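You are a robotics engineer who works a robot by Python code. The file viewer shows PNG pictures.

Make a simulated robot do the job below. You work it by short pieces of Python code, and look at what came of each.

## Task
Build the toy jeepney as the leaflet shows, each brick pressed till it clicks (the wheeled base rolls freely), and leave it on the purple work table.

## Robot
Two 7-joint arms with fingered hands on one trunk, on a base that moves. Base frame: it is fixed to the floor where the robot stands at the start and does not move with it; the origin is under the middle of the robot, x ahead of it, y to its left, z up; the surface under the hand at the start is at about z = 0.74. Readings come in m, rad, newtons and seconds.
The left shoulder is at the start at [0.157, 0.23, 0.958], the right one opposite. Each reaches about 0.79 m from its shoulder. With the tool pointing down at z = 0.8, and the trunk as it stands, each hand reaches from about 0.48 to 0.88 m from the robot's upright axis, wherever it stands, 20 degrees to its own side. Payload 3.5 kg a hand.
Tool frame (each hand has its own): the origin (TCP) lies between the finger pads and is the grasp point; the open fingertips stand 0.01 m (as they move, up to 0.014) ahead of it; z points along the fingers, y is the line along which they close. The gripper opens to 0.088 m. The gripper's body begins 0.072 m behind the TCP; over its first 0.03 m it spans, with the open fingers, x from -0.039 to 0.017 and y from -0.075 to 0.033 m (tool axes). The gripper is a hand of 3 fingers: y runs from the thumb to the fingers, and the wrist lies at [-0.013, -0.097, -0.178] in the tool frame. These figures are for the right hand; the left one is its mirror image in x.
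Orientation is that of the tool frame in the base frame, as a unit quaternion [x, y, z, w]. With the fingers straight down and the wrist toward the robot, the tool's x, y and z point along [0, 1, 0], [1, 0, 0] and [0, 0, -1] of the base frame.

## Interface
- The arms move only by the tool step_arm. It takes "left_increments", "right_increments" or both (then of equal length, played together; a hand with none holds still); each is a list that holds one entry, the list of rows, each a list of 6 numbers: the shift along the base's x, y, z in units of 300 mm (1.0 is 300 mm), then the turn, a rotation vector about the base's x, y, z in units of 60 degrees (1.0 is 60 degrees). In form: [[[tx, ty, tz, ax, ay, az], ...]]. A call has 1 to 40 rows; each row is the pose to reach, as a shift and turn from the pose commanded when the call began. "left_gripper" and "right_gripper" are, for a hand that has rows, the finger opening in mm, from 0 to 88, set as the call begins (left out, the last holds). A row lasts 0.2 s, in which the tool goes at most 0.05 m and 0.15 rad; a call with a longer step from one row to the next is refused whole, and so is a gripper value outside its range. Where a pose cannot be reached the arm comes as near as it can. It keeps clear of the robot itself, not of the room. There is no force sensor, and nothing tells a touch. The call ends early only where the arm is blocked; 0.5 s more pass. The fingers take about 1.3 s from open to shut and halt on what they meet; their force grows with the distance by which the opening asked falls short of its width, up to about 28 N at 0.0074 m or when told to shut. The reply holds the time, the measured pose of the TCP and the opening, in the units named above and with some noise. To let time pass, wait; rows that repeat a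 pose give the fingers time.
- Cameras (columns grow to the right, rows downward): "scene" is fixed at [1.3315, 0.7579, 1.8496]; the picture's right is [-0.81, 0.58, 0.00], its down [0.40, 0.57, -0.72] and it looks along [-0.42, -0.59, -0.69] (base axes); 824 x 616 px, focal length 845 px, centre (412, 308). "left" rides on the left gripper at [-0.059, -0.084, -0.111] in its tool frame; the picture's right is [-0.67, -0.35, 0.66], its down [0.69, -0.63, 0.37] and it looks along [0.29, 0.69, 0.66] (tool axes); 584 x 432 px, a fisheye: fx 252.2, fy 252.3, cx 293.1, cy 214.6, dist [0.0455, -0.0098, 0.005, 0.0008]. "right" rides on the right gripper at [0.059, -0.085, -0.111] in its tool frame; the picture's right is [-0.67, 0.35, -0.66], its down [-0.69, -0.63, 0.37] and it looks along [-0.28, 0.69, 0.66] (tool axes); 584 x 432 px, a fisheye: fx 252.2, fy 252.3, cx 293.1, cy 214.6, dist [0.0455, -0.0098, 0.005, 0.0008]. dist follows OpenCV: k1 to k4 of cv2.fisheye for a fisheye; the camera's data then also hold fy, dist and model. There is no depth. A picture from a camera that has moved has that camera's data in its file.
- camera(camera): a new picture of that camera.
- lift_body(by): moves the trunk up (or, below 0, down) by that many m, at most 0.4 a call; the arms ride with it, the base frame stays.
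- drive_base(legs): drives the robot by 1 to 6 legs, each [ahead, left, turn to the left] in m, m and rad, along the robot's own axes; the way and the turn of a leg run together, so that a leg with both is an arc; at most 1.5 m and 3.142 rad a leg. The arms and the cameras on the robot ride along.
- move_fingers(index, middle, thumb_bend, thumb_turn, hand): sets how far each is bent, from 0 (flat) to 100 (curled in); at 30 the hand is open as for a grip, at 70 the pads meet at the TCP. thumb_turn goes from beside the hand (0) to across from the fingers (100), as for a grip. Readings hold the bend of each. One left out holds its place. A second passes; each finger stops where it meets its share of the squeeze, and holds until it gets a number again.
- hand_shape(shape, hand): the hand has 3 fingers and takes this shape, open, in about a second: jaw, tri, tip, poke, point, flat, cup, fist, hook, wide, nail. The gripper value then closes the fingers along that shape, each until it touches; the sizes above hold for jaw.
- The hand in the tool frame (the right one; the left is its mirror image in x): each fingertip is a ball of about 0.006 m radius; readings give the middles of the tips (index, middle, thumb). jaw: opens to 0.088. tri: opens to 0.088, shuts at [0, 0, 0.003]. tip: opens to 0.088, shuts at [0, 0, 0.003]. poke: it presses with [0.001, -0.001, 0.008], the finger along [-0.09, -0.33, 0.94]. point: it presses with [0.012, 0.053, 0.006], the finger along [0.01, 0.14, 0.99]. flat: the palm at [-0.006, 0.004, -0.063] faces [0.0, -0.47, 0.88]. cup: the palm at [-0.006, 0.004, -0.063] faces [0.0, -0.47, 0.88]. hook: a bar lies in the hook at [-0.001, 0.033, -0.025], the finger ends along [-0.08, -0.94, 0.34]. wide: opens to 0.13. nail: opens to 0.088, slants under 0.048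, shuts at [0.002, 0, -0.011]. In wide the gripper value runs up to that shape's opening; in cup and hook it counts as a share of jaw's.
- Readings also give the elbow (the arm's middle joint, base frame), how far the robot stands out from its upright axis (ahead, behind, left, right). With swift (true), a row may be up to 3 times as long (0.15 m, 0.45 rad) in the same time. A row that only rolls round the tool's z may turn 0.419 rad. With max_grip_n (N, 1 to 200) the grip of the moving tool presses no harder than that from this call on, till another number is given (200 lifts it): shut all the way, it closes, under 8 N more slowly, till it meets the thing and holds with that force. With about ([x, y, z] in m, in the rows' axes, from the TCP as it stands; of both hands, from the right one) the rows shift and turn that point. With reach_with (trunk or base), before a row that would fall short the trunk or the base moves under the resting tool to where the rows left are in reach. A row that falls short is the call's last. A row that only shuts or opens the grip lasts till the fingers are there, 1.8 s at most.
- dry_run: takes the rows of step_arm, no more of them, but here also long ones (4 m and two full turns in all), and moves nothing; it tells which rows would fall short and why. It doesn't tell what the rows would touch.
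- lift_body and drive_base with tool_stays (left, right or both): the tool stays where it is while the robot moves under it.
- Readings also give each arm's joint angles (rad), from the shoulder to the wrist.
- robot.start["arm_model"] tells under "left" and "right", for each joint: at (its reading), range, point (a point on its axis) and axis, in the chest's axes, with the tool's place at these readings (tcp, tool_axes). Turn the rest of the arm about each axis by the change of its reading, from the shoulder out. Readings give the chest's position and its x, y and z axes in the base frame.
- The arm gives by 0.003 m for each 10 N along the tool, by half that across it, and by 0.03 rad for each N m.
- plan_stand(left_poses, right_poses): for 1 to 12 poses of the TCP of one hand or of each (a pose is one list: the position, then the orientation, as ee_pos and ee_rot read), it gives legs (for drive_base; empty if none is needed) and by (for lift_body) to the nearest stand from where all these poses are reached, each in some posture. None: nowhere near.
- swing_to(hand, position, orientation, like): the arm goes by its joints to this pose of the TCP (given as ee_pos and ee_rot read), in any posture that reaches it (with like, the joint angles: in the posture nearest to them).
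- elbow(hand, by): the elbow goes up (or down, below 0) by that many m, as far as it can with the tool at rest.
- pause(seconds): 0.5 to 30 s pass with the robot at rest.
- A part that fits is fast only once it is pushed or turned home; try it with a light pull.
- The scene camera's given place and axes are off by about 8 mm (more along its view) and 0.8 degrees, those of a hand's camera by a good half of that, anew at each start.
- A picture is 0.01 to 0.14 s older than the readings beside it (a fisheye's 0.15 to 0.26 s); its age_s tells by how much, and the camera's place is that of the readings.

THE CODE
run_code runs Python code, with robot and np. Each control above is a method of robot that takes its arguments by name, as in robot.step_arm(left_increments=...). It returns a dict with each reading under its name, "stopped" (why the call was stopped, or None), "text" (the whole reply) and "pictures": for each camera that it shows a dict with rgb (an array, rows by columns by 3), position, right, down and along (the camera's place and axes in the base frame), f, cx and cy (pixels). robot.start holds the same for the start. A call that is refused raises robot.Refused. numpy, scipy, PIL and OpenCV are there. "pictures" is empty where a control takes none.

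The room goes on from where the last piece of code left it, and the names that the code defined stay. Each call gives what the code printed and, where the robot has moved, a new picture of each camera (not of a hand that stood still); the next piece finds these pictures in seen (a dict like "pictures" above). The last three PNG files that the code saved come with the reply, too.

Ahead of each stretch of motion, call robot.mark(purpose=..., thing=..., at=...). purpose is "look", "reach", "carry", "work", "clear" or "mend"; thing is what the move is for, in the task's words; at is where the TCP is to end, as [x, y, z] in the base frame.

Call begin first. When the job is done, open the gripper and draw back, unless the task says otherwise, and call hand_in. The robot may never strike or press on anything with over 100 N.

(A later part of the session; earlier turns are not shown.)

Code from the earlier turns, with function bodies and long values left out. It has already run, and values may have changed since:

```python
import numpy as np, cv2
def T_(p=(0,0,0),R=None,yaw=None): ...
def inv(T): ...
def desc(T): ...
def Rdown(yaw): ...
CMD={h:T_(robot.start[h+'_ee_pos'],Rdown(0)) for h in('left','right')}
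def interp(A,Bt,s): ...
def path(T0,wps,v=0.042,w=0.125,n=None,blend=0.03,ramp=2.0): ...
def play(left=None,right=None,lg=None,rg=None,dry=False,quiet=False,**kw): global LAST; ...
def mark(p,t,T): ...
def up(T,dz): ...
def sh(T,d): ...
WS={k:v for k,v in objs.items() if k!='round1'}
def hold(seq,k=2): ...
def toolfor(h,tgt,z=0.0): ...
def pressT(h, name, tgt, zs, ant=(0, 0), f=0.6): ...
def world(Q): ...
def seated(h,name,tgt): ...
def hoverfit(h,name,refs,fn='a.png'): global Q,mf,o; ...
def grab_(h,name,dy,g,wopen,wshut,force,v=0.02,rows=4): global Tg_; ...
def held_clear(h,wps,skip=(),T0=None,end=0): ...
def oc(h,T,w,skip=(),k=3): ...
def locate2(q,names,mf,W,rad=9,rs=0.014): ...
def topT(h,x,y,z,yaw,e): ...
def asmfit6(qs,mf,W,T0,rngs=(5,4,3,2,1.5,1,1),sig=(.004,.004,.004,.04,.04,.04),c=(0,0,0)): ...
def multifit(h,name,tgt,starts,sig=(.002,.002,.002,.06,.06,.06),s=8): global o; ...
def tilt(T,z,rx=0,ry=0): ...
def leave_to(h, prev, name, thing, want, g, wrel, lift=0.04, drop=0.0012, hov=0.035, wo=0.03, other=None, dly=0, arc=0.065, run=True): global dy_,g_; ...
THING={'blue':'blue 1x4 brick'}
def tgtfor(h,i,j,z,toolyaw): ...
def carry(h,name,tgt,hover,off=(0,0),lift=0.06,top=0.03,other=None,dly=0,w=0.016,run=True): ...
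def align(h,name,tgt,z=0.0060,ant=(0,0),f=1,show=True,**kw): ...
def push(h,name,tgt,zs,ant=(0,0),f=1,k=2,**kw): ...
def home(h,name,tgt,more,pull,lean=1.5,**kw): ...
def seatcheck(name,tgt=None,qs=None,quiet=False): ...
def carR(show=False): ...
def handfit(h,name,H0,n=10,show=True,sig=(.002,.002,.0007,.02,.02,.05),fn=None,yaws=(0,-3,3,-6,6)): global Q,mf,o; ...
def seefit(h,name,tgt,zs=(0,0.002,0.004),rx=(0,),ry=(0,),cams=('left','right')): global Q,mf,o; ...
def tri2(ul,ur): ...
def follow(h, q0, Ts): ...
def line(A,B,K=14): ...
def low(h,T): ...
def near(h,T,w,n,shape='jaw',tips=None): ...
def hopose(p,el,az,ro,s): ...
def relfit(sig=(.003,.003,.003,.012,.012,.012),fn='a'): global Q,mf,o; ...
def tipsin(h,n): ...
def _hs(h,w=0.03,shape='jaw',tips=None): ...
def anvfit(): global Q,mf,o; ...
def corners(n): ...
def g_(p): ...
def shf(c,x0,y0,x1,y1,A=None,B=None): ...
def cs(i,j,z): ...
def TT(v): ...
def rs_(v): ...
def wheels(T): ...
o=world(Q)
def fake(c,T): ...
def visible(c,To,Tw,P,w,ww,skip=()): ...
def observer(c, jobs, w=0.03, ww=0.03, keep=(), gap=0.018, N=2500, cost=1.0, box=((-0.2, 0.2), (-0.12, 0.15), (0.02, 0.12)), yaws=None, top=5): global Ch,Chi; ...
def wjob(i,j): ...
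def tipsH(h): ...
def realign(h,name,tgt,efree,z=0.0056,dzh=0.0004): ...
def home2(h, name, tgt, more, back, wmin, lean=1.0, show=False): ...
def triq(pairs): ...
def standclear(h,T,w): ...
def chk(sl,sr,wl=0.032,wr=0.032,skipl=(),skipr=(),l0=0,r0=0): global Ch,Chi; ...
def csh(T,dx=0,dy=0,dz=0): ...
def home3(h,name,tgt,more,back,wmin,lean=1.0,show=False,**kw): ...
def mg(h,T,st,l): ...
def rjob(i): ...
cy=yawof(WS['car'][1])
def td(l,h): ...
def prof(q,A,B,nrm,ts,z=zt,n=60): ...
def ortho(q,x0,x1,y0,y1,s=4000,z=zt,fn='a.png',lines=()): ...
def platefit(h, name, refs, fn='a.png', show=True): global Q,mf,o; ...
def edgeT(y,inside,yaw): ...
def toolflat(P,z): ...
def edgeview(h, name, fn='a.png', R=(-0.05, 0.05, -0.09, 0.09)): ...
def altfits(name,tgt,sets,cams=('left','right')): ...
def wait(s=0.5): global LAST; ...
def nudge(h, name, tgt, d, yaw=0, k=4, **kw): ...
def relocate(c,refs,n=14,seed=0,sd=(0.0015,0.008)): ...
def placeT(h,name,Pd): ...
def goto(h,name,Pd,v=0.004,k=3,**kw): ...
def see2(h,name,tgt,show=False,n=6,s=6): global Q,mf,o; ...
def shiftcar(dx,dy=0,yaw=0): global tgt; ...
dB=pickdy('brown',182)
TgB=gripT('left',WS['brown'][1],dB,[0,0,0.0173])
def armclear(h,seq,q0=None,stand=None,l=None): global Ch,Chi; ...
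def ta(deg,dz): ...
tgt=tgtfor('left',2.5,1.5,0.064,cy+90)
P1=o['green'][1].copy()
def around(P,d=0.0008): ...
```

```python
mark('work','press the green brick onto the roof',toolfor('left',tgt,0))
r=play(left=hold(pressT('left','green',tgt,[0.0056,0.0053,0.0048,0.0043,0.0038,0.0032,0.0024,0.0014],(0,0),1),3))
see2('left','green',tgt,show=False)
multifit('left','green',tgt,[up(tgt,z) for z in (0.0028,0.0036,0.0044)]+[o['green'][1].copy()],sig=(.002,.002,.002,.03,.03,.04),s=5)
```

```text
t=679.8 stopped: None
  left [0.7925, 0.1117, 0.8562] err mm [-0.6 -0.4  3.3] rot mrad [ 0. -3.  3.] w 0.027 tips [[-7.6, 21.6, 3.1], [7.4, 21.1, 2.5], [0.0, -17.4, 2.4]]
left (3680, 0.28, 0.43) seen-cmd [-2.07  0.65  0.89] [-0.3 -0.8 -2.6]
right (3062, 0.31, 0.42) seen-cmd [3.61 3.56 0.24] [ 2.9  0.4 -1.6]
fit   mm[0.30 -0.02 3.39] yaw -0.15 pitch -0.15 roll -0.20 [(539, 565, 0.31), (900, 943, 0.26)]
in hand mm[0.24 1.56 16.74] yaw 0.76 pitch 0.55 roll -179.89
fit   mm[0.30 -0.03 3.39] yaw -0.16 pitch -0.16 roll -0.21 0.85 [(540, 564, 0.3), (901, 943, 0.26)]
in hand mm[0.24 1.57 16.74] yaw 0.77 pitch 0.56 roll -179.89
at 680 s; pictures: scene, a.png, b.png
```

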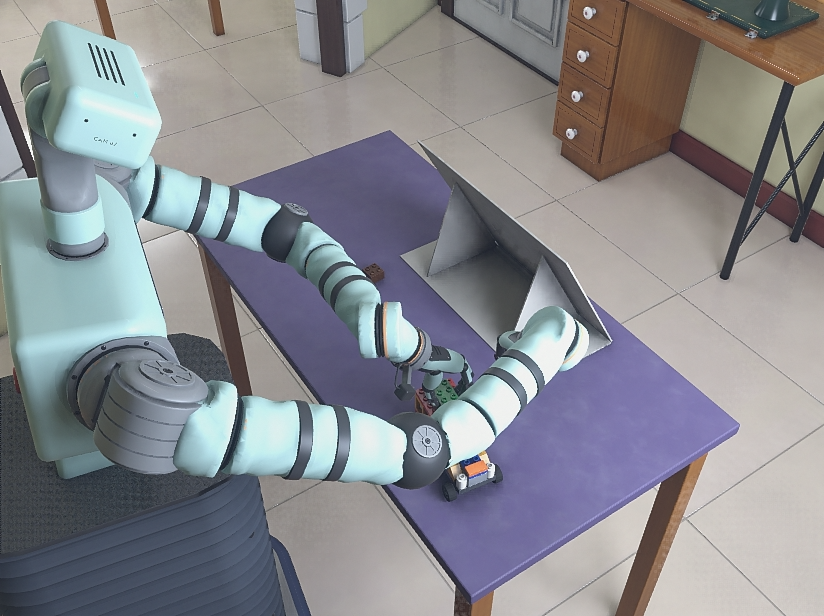

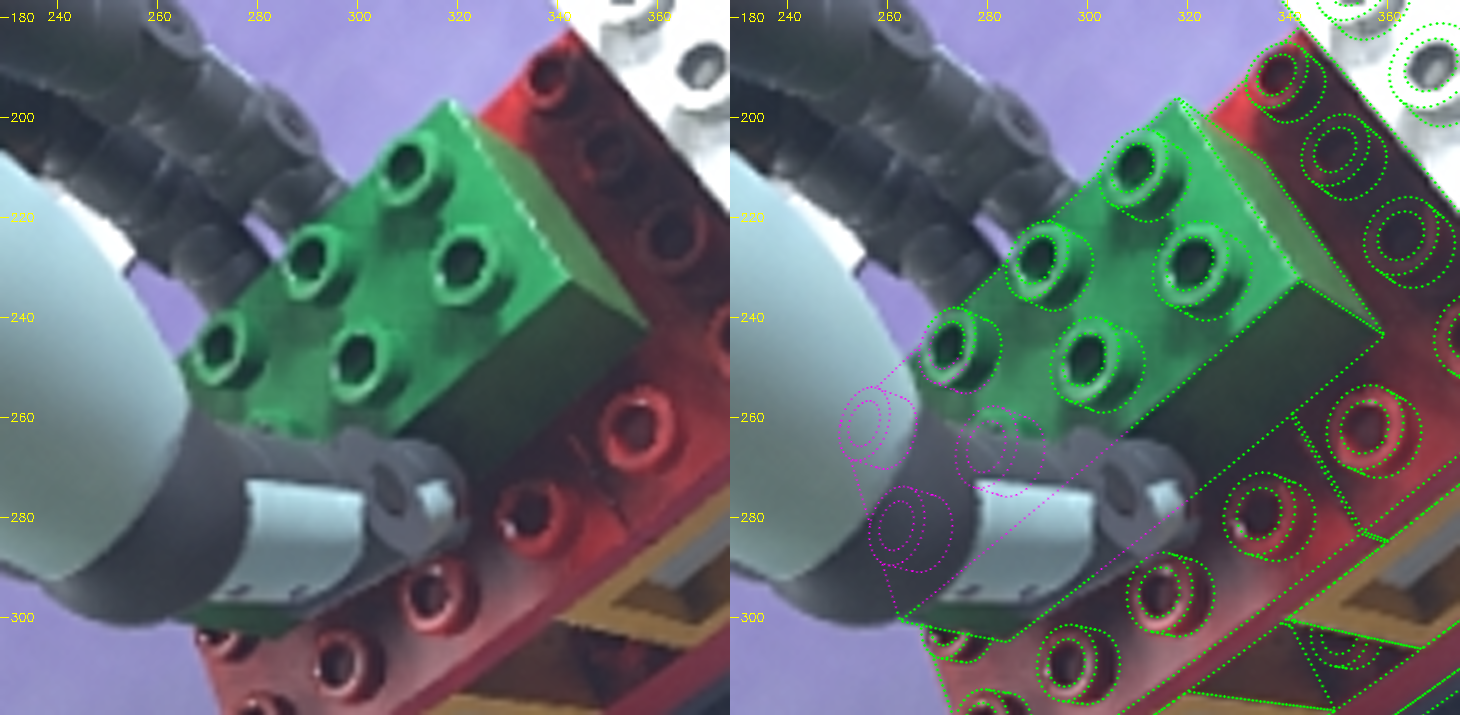

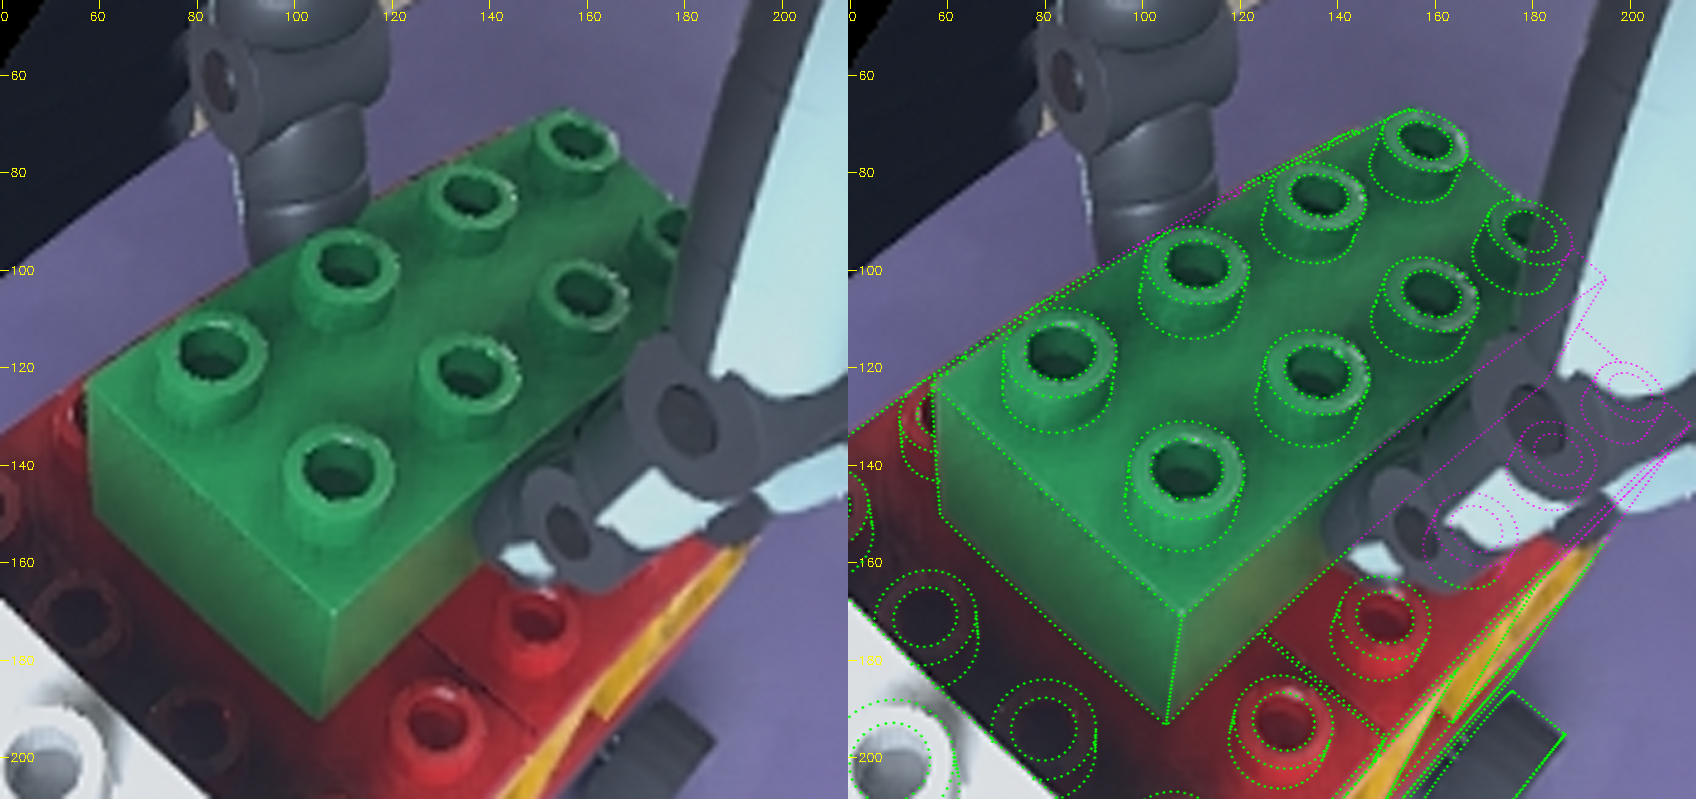

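```python
C0=CMD['left'].copy(); CG0=C0.copy()
r=play(left=[up(C0,-z) for z in (0.002,0.004,0.006,0.008,0.010,0.0115,0.0125,0.0125,0.0125)])
see2('left','green',tgt,show=False)
multifit('left','green',tgt,[up(tgt,z) for z in (0,0.0008,0.0016,0.0024)]+[o['green'][1].copy()],sig=(.002,.002,.002,.03,.03,.04),s=5)
```

```text
t=681.7 stopped: None
  left [0.7911, 0.1128, 0.8498] err mm [-2.   0.7  9.4] rot mrad [ 4.  5. -2.] w 0.0274 tips [[-7.8, 19.8, 2.5], [7.7, 20.7, 3.0], [0.0, -17.4, 2.4]]
left (3760, 0.29, 0.43) seen-cmd [-2.39  0.57  7.86] [ 4.1  7.8 -4.8]
right (3099, 0.34, 0.43) seen-cmd [4.48 2.76 0.83] [ 3.3  1.6 -1.7]
fit   mm[0.12 -0.04 -0.22] yaw -0.15 pitch 0.16 roll 0.08 [(492, 518, 0.39), (799, 869, 0.43)]
in hand mm[-0.06 1.15 14.83] yaw 0.62 pitch 0.39 roll -179.08
fit   mm[0.26 0.09 0.06] yaw -0.10 pitch -0.35 roll 0.33 0.85 [(500, 545, 0.36), (809, 857, 0.26)]
in hand mm[0.07 1.03 14.54] yaw 0.58 pitch 0.89 roll -178.83
at 682 s; pictures: scene, left, a.png, b.png
```

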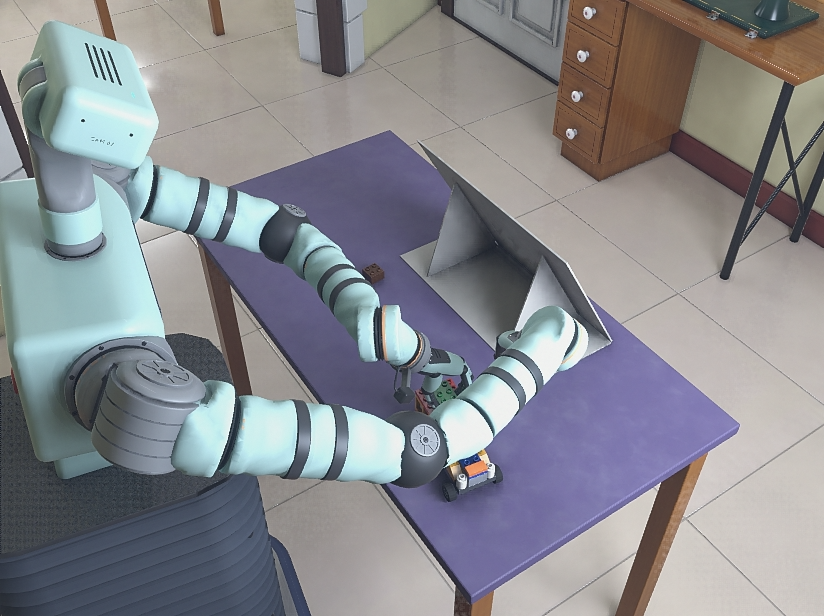

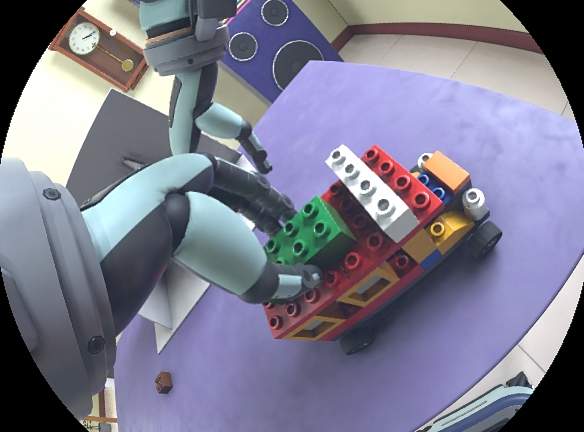

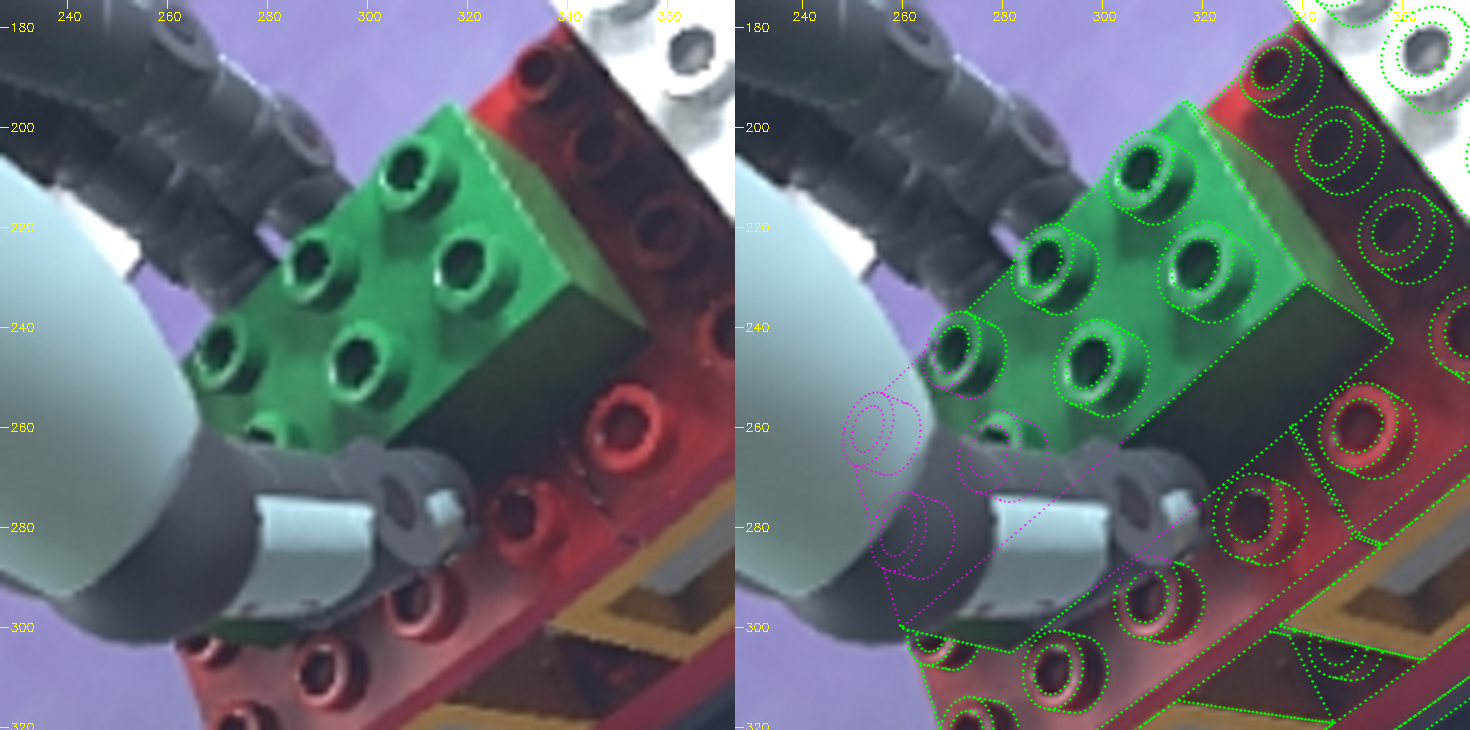

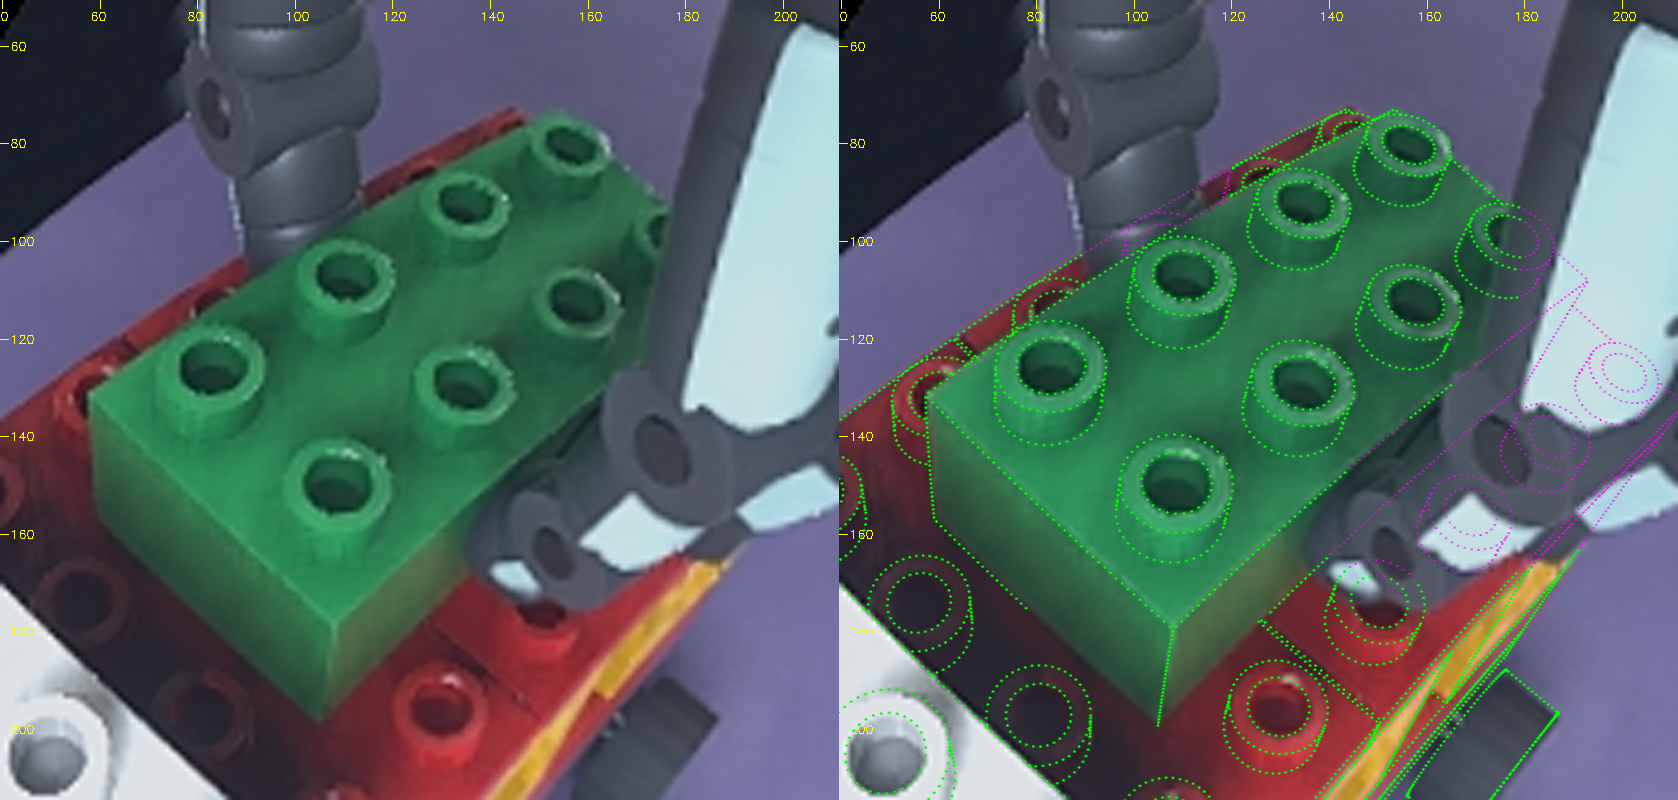

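```python
seatcheck('green',tgt)
C0=CMD['left'].copy()
r=play(left=[up(C0,-0.0012),up(C0,-0.002),up(C0,-0.002)])
w=r['left_grip_width']; zpk=r['left_ee_pos'][2]; print(w,zpk)
E=T_(np.r_[C0[:2,3],zpk-0.0009+0.0015],C0[:3,:3])
r=play(left=[interp(CMD['left'],E,0.5),E,E,E])
see2('left','green',tgt,show=False)
multifit('left','green',tgt,[up(tgt,z) for z in (0,0.0008)]+[o['green'][1].copy()],sig=(.002,.002,.002,.03,.03,.04),s=5); seatcheck('green',tgt)
```

```text
green gap mm (rear-near, rear-far, front-near, front-far) [ 0.24  0.14  0.06 -0.03] [(523, 565, 0.33), (846, 901, 0.28)] sd 0.06
t=682.6 stopped: None
  left [0.7913, 0.113, 0.8493] err mm [-1.8  0.9 10.9] rot mrad [ 4.  8. -2.] w 0.0281 tips [[-7.1, 20.0, 3.3], [6.5, 20.6, 1.5], [0.0, -17.4, 2.4]]
0.0281 0.8493
t=683.9 stopped: None
  left [0.7911, 0.1123, 0.8513] err mm [-2.   0.2  1.4] rot mrad [2. 1. 1.] w 0.0264 tips [[-7.1, 20.0, 3.3], [6.7, 20.7, 2.3], [0.0, -17.4, 2.4]]
left (3705, 0.3, 0.44) seen-cmd [-2.23  0.95  0.31] [-0.5  3.6 -3.7]
right (3038, 0.32, 0.43) seen-cmd [3.53 3.28 0.74] [ 3.4  0.8 -1.6]
fit   mm[0.27 0.07 0.07] yaw -0.07 pitch -0.26 roll 0.47 [(507, 556, 0.33), (832, 870, 0.24)]
in hand mm[0.44 1.18 16.50] yaw 0.62 pitch 0.60 roll -178.97
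fit   mm[0.26 0.06 0.04] yaw -0.07 pitch -0.22 roll 0.45 0.89 [(504, 552, 0.32), (813, 851, 0.26)]
in hand mm[0.43 1.19 16.53] yaw 0.61 pitch 0.56 roll -178.99
green gap mm (rear-near, rear-far, front-near, front-far) [ 0.17 -0.03  0.15 -0.05] [(513, 565, 0.33), (854, 893, 0.27)] sd 0.06
at 684 s; pictures: scene, a.png, b.png
```

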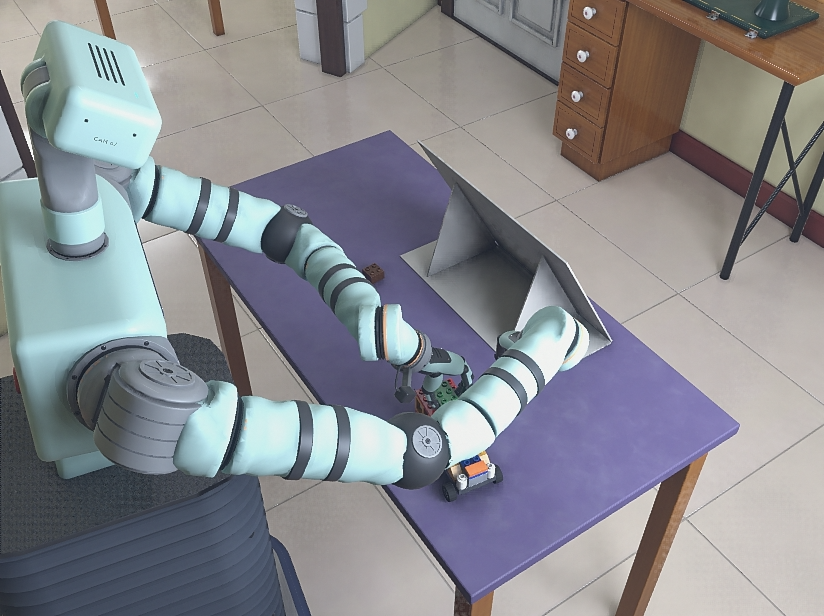

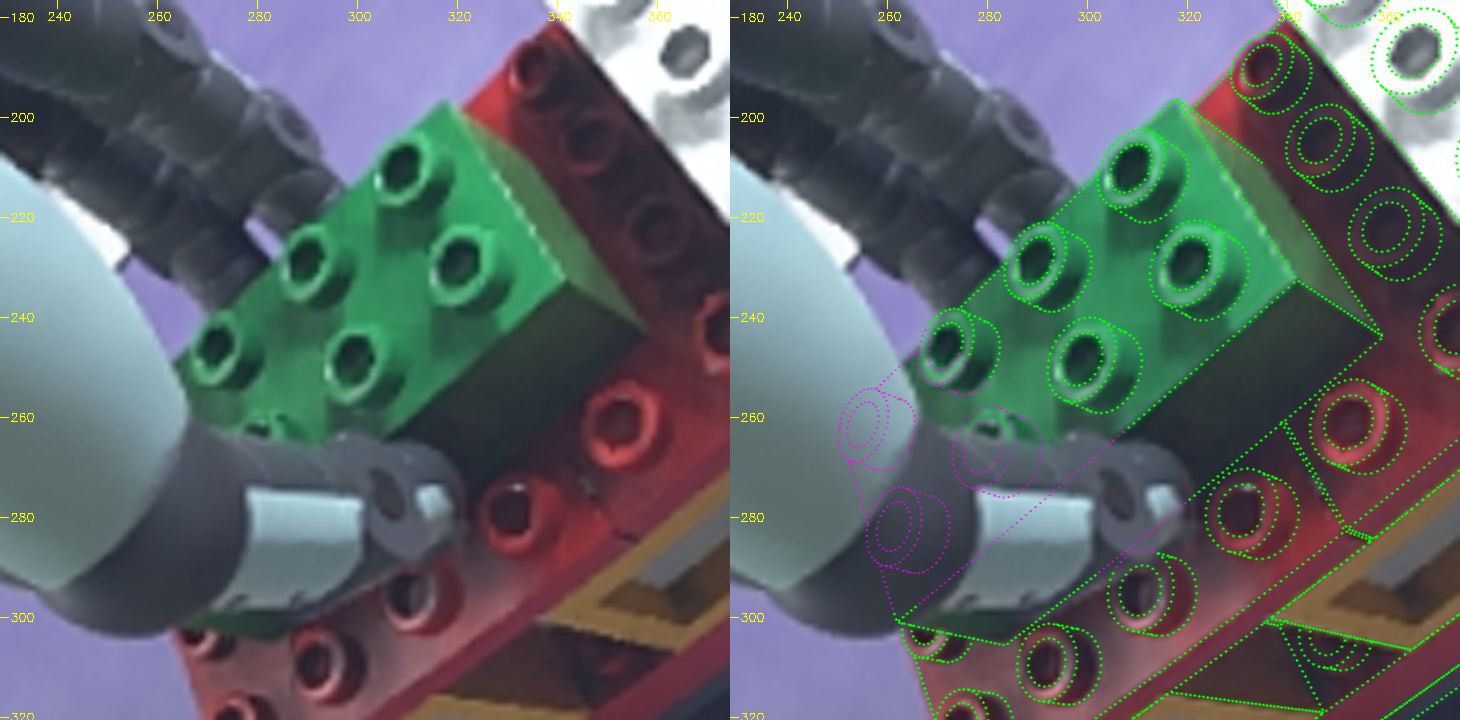

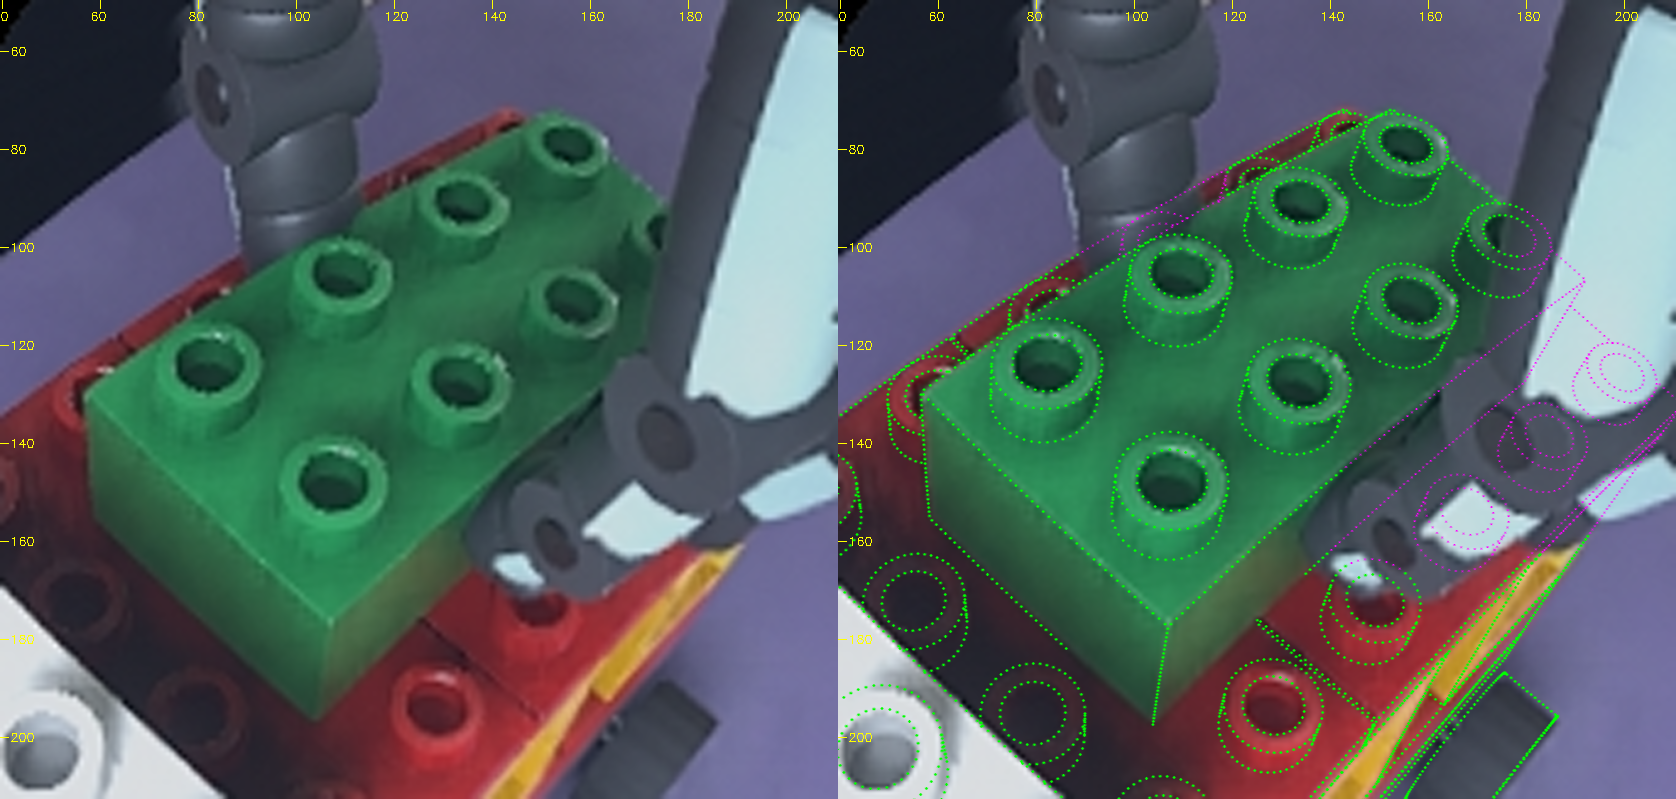

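```python
seated('left','green',tgt)
C0=CMD['left']; HovB=up(TgB,0.045)
s0=[C0,up(C0,0.001),up(C0,0.006),up(C0,0.018)]
sl=s0+path(s0[-1],[up(C0,0.045),T_([0.745,-0.08,0.88],Rdown(174)),HovB],0.042,0.125,None,0.025,1.2)
chk(sl+[TgB],[CMD['right']],0.046,0.005,skipl=('roofB','roofA','green','brown','winD','winC','winA','winB'),l0=0)
print([oc('left',T,0.046,(),1) for T in sl[3:9]])
r=play(left=sl+[up(TgB,0.02),TgB],dry=True)
```

```text
rows 18 hand gap 39 at 4
left obj ((36, 'white'), 0) stand 70 ik err [0.] margin 0.5 [ 0.6  1.  -0.9  1.7  0.8 -1.2  1.5] elbow z 1.01
right obj ((76, 'roofA'), 0) stand 112 ik err [0.] margin 0.81 [ 1.2  0.5 -0.8  0.8  2.  -1.5 -0.7] elbow z 1.04
[[(7, 'green')], [(21, 'green')], [(29, 'green')], [(45, 'green')], [(72, 'roofA')], [(106, 'roofA')]]
every row is in reach
at 684 s; pictures: scene
```

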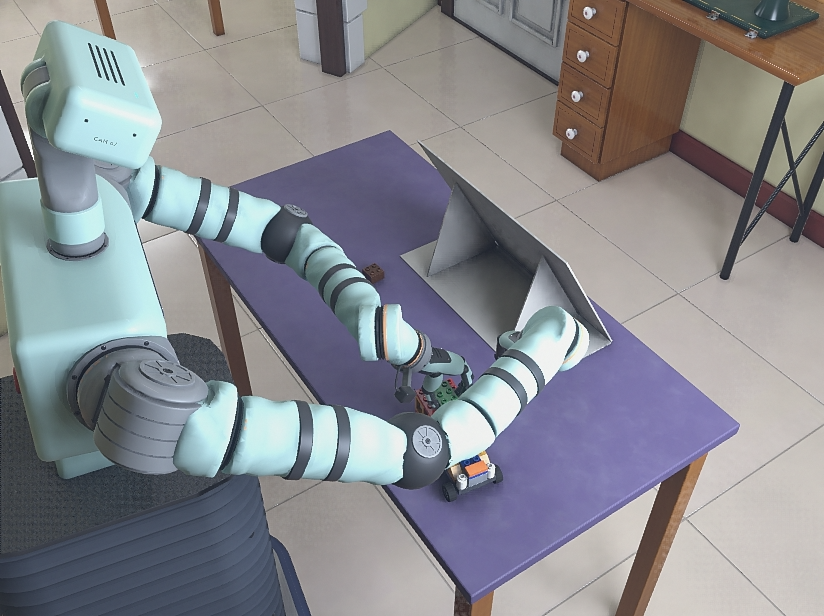

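```python
mark('reach',THING['brown'],TgB)
r=play(left=hold(sl,2),lg=46)
hoverfit('left','brown',[])
```

```text
t=689.6 stopped: None
  left [0.6538, -0.2938, 0.8016] err mm [-2.   1.2  0.8] rot mrad [ 0. -3. -0.] w 0.0447 tips [[-6.7, 28.8, 2.7], [7.0, 28.9, 2.3], [-0.3, -30.2, 2.1]]
left (408, 0.19, 0.44) seen-cmd [-1.49 -0.75  1.8 ] [-2.9 -1.2 -1.4]
brown moved mm[0.00 0.01 0.00] yaw 0.13 pitch 0.00 roll 0.00 [(400, 414, 0.18)] [0.09 0.08 0.   0.   0.   6.23]
at 690 s; pictures: scene, left, a.png
```

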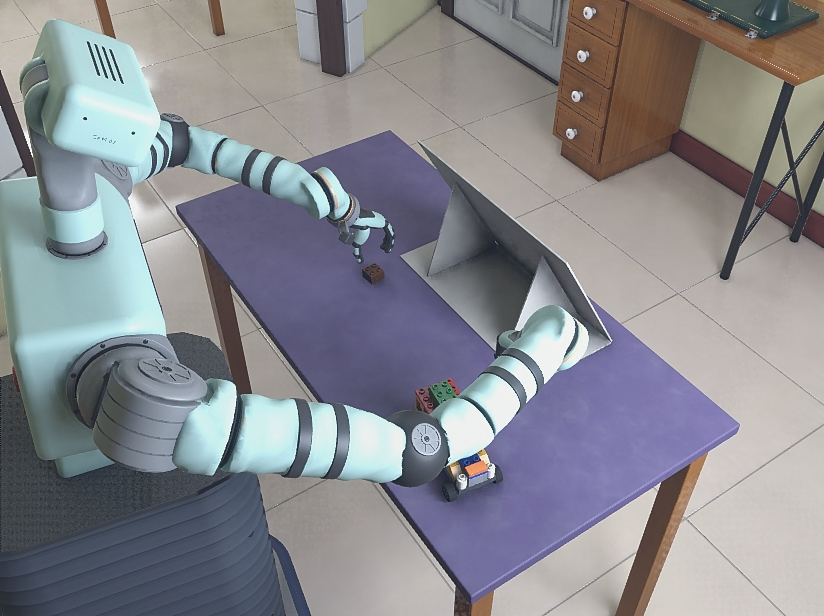

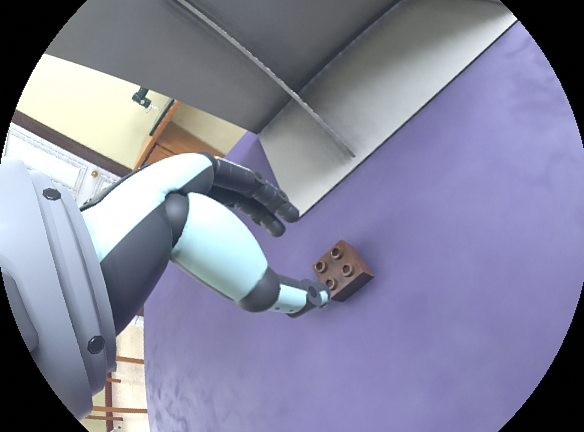

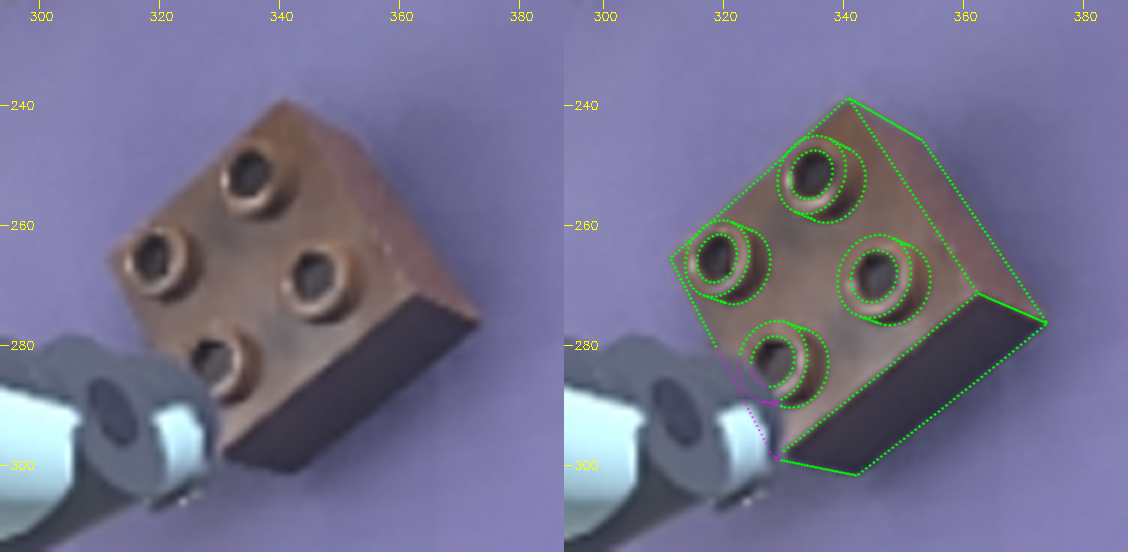

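```python
r=grab_('left','brown',dB,[0,0,0.018],None,23,200)
tgt=tgtfor('left',2.5,1.5,0.0832,cy+90); print(desc(inv(WS['car'][1])@tgt))
TH=sh(toolfor('left',tgt,0.012),[0.002,-0.0025,0.0005]); C0=CMD['left']
wps=[up(C0,0.04),T_([0.75,-0.05,0.90],Rdown(174)),up(TH,0.02),TH]
sl=path(C0,wps,0.04,0.125,None,0.03,2)
chk(sl,[CMD['right']],0.032,0.005,skipl=('roofB','roofA'))
print(held_clear('left',wps))
r=play(left=sl,dry=True)
```

```text
t=693.1 stopped: None
  left [0.6559, -0.2943, 0.7571] err mm [-1.3 -0.   2.4] rot mrad [ 0. -3. -2.] w 0.0264 tips [[-6.3, 18.7, 3.4], [6.6, 19.9, 3.3], [-0.1, -19.1, 1.1]]
left brown in hand mm[1.31 1.55 18.18] yaw 0.56 pitch 0.11 roll -179.80 0.38 [(311, 325, 0.26)] [0.25 0.47 0.46 8.46 8.33 7.01]
mm[-32.00 0.00 83.20] yaw 180.00 pitch 0.00 roll 0.00
rows 15 hand gap 38 at 13
left obj ((18, 'green'), 14) stand 75 ik err [0.] margin 0.51 [ 1.3  0.1 -1.1  1.5  1.1 -2.1  2.1] elbow z 1.01
right obj ((76, 'roofA'), 0) stand 112 ik err [0.] margin 0.8 [ 1.2  0.5 -0.8  0.8  2.  -1.5 -0.7] elbow z 1.04
[('green', np.float64(7.9)), ('roofA', np.float64(27.1)), ('roofB', np.float64(27.2)), ('winB', np.float64(33.5))]
every row is in reach
at 693 s; pictures: scene, left, c.png
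```

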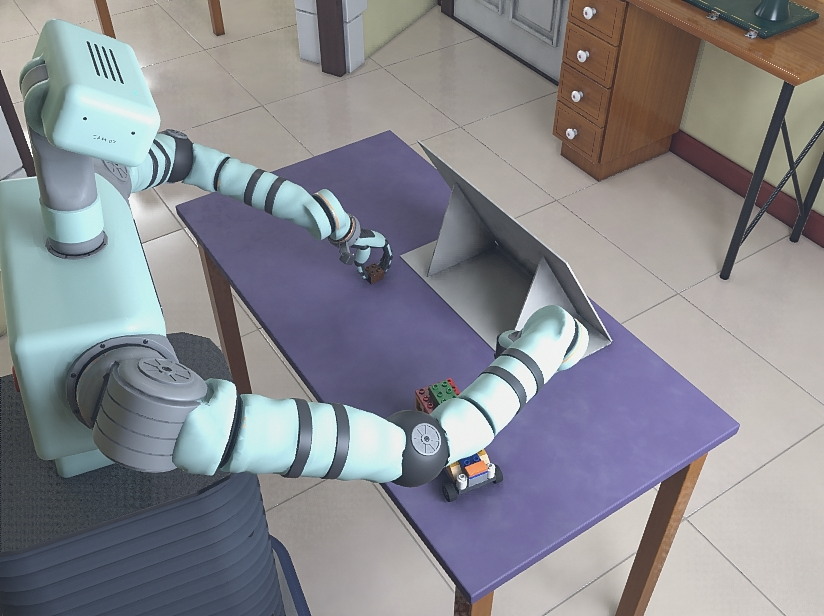

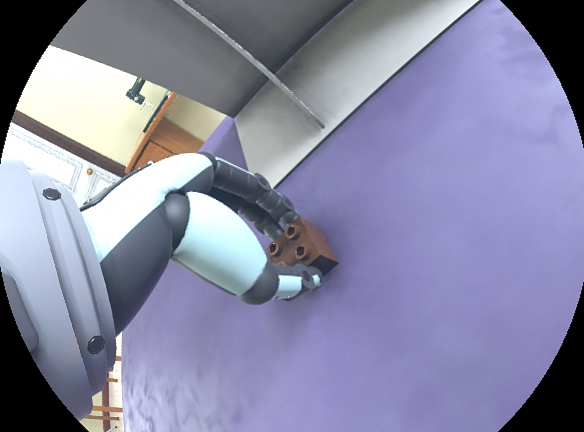

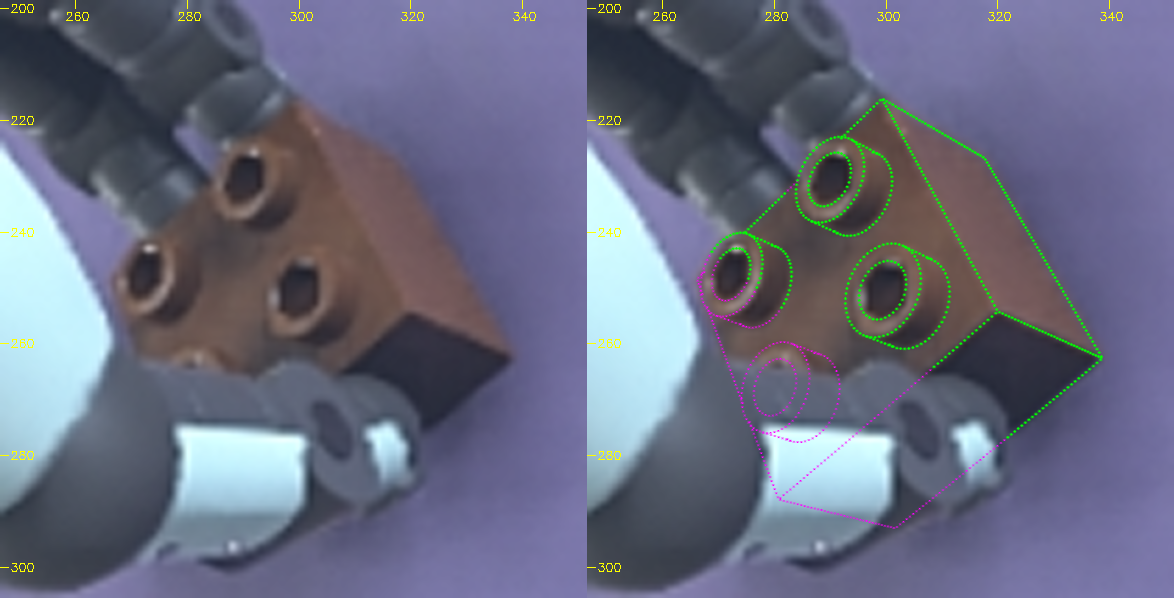

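```python
mark('carry',THING['brown'],toolfor('left',tgt,0))
r=play(left=hold(sl,4))
see2('left','brown',tgt,show=False)
multifit('left','brown',tgt,around(o['brown'][1].copy()),sig=(.002,.002,.002,.03,.03,.04),s=7)
```

```text
t=698.1 stopped: None
  left [0.7902, 0.1109, 0.8834] err mm [-3.1 -0.8 -0.1] rot mrad [2. 1. 2.] w 0.0264 tips [[-6.3, 18.7, 3.4], [6.5, 18.8, 2.7], [-0.7, -20.1, 2.7]]
left (3730, 0.27, 0.43) seen-cmd [-2.94  0.8  -1.31] [ 1.8  1.4 -4.2]
right (3955, 0.32, 0.44) seen-cmd [3.43 3.3  0.06] [ 3.5  0.2 -1.5]
fit   mm[1.65 -0.07 11.65] yaw 0.38 pitch 0.48 roll 0.33 [(294, 330, 0.51), (383, 578, 0.34)]
in hand mm[1.14 1.02 17.72] yaw -0.06 pitch -0.27 roll -179.38
fit   mm[1.18 1.31 12.41] yaw 0.27 pitch -0.17 roll -0.02 0.79 [(310, 330, 0.37), (567, 603, 0.35)]
in hand mm[0.67 -0.36 16.96] yaw 0.05 pitch 0.36 roll -179.73
at 698 s; pictures: scene, left, a.png, b.png
```

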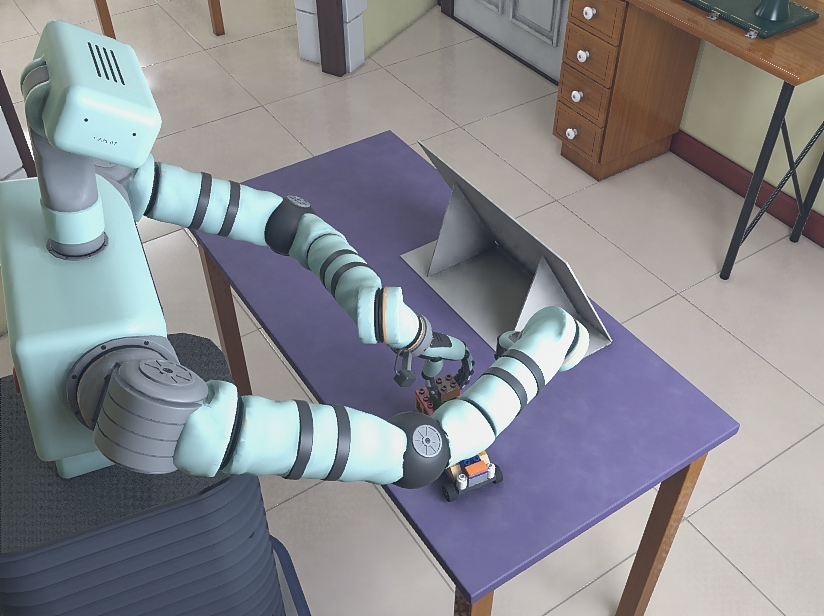

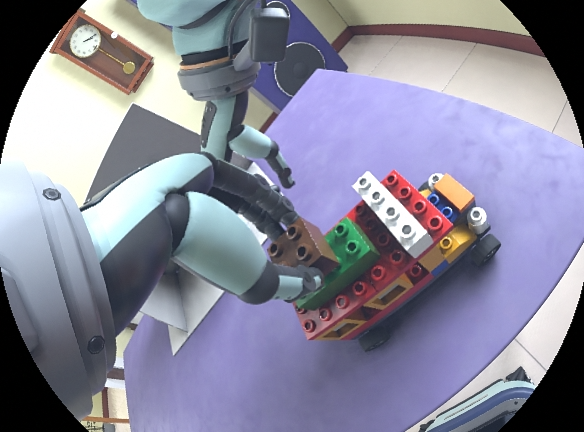

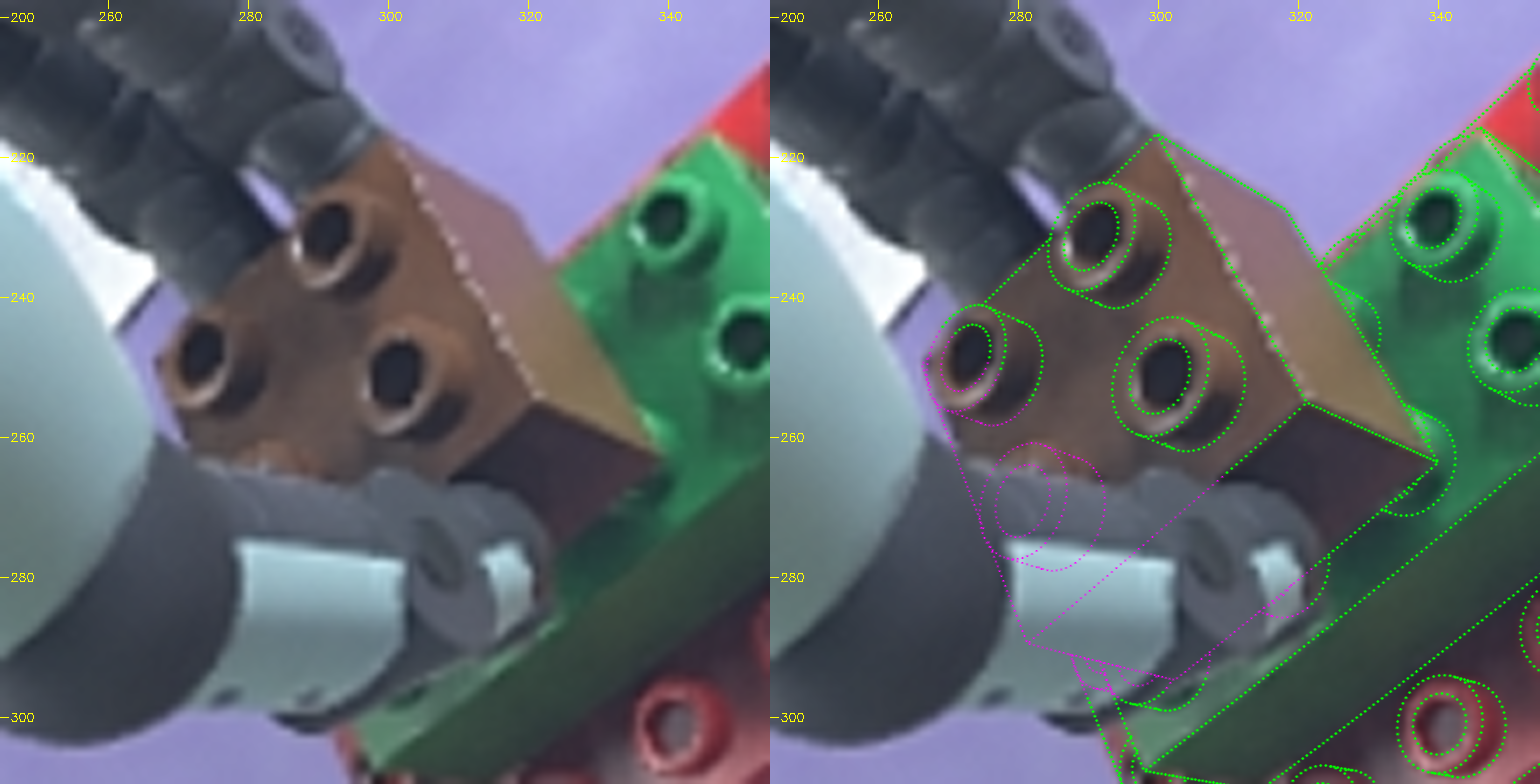

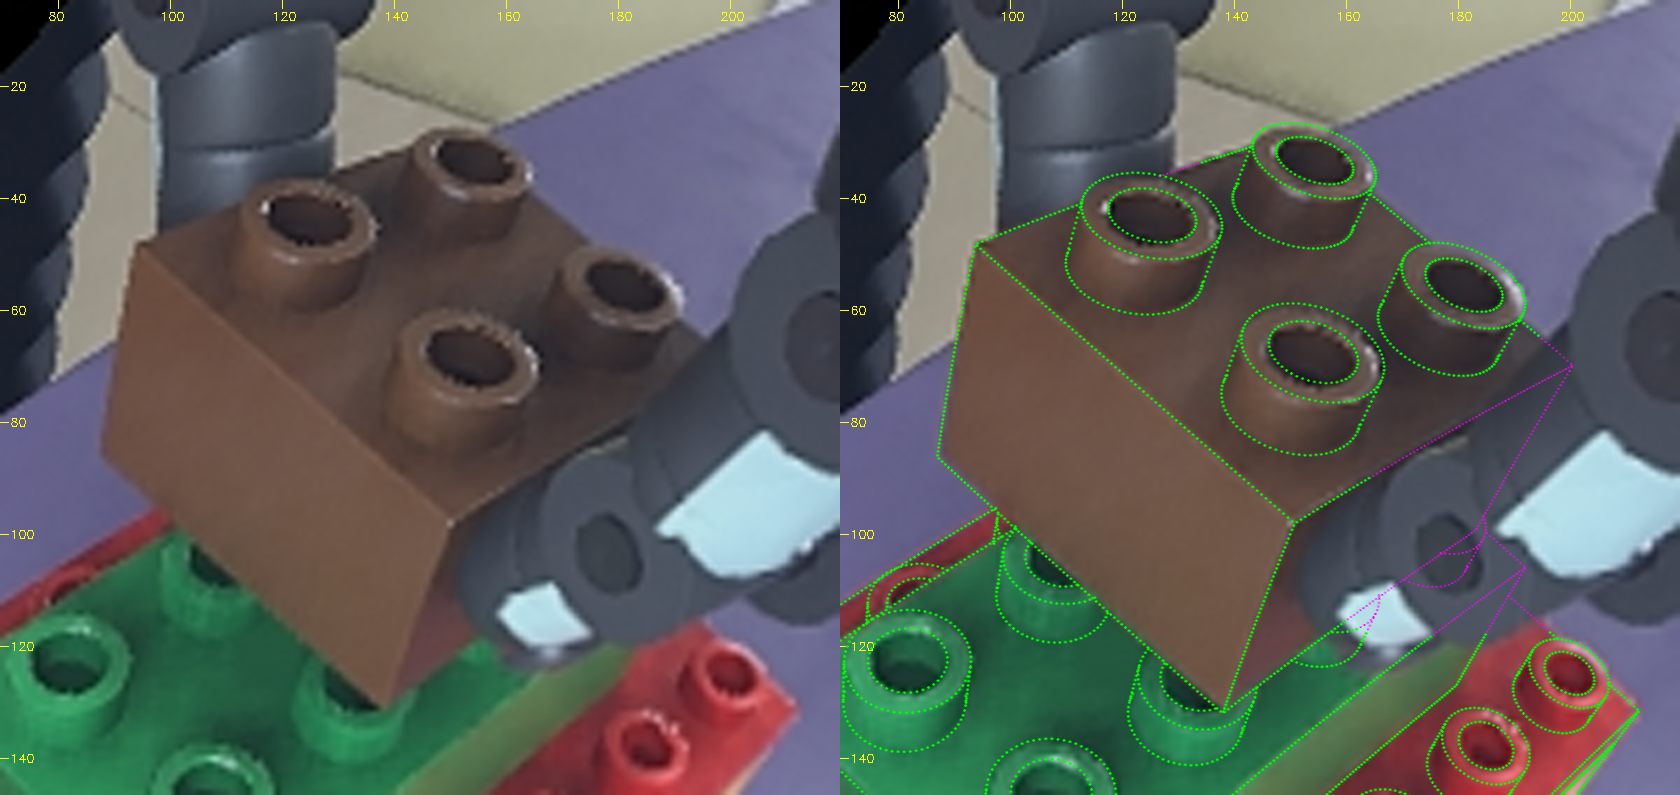

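```python
goto('left','brown',tgt@T_([0.00015,0,0.006]),v=0.0015,k=4)
see2('left','brown',tgt,show=False)
multifit('left','brown',tgt,around(o['brown'][1].copy(),0.0005)[:7],sig=(.002,.002,.002,.03,.03,.04),s=5)
```

```text
left (3767, 0.27, 0.44) seen-cmd [-2.61  0.65 -1.2 ] [-1.9  1.1 -8.7]
right (3781, 0.32, 0.43) seen-cmd [3.42 3.22 0.11] [ 3.6  0.4 -1.4]
fit   mm[0.25 0.31 6.09] yaw -0.30 pitch -0.28 roll -0.04 [(314, 330, 0.31), (562, 590, 0.35)]
in hand mm[0.63 -0.31 16.98] yaw 0.10 pitch 0.44 roll -179.83
fit   mm[0.30 0.33 6.10] yaw -0.38 pitch -0.60 roll 0.07 0.79 [(316, 331, 0.31), (547, 580, 0.34)]
in hand mm[0.68 -0.33 16.98] yaw 0.17 pitch 0.76 roll -179.71
at 700 s; pictures: scene, left, a.png, b.png
```

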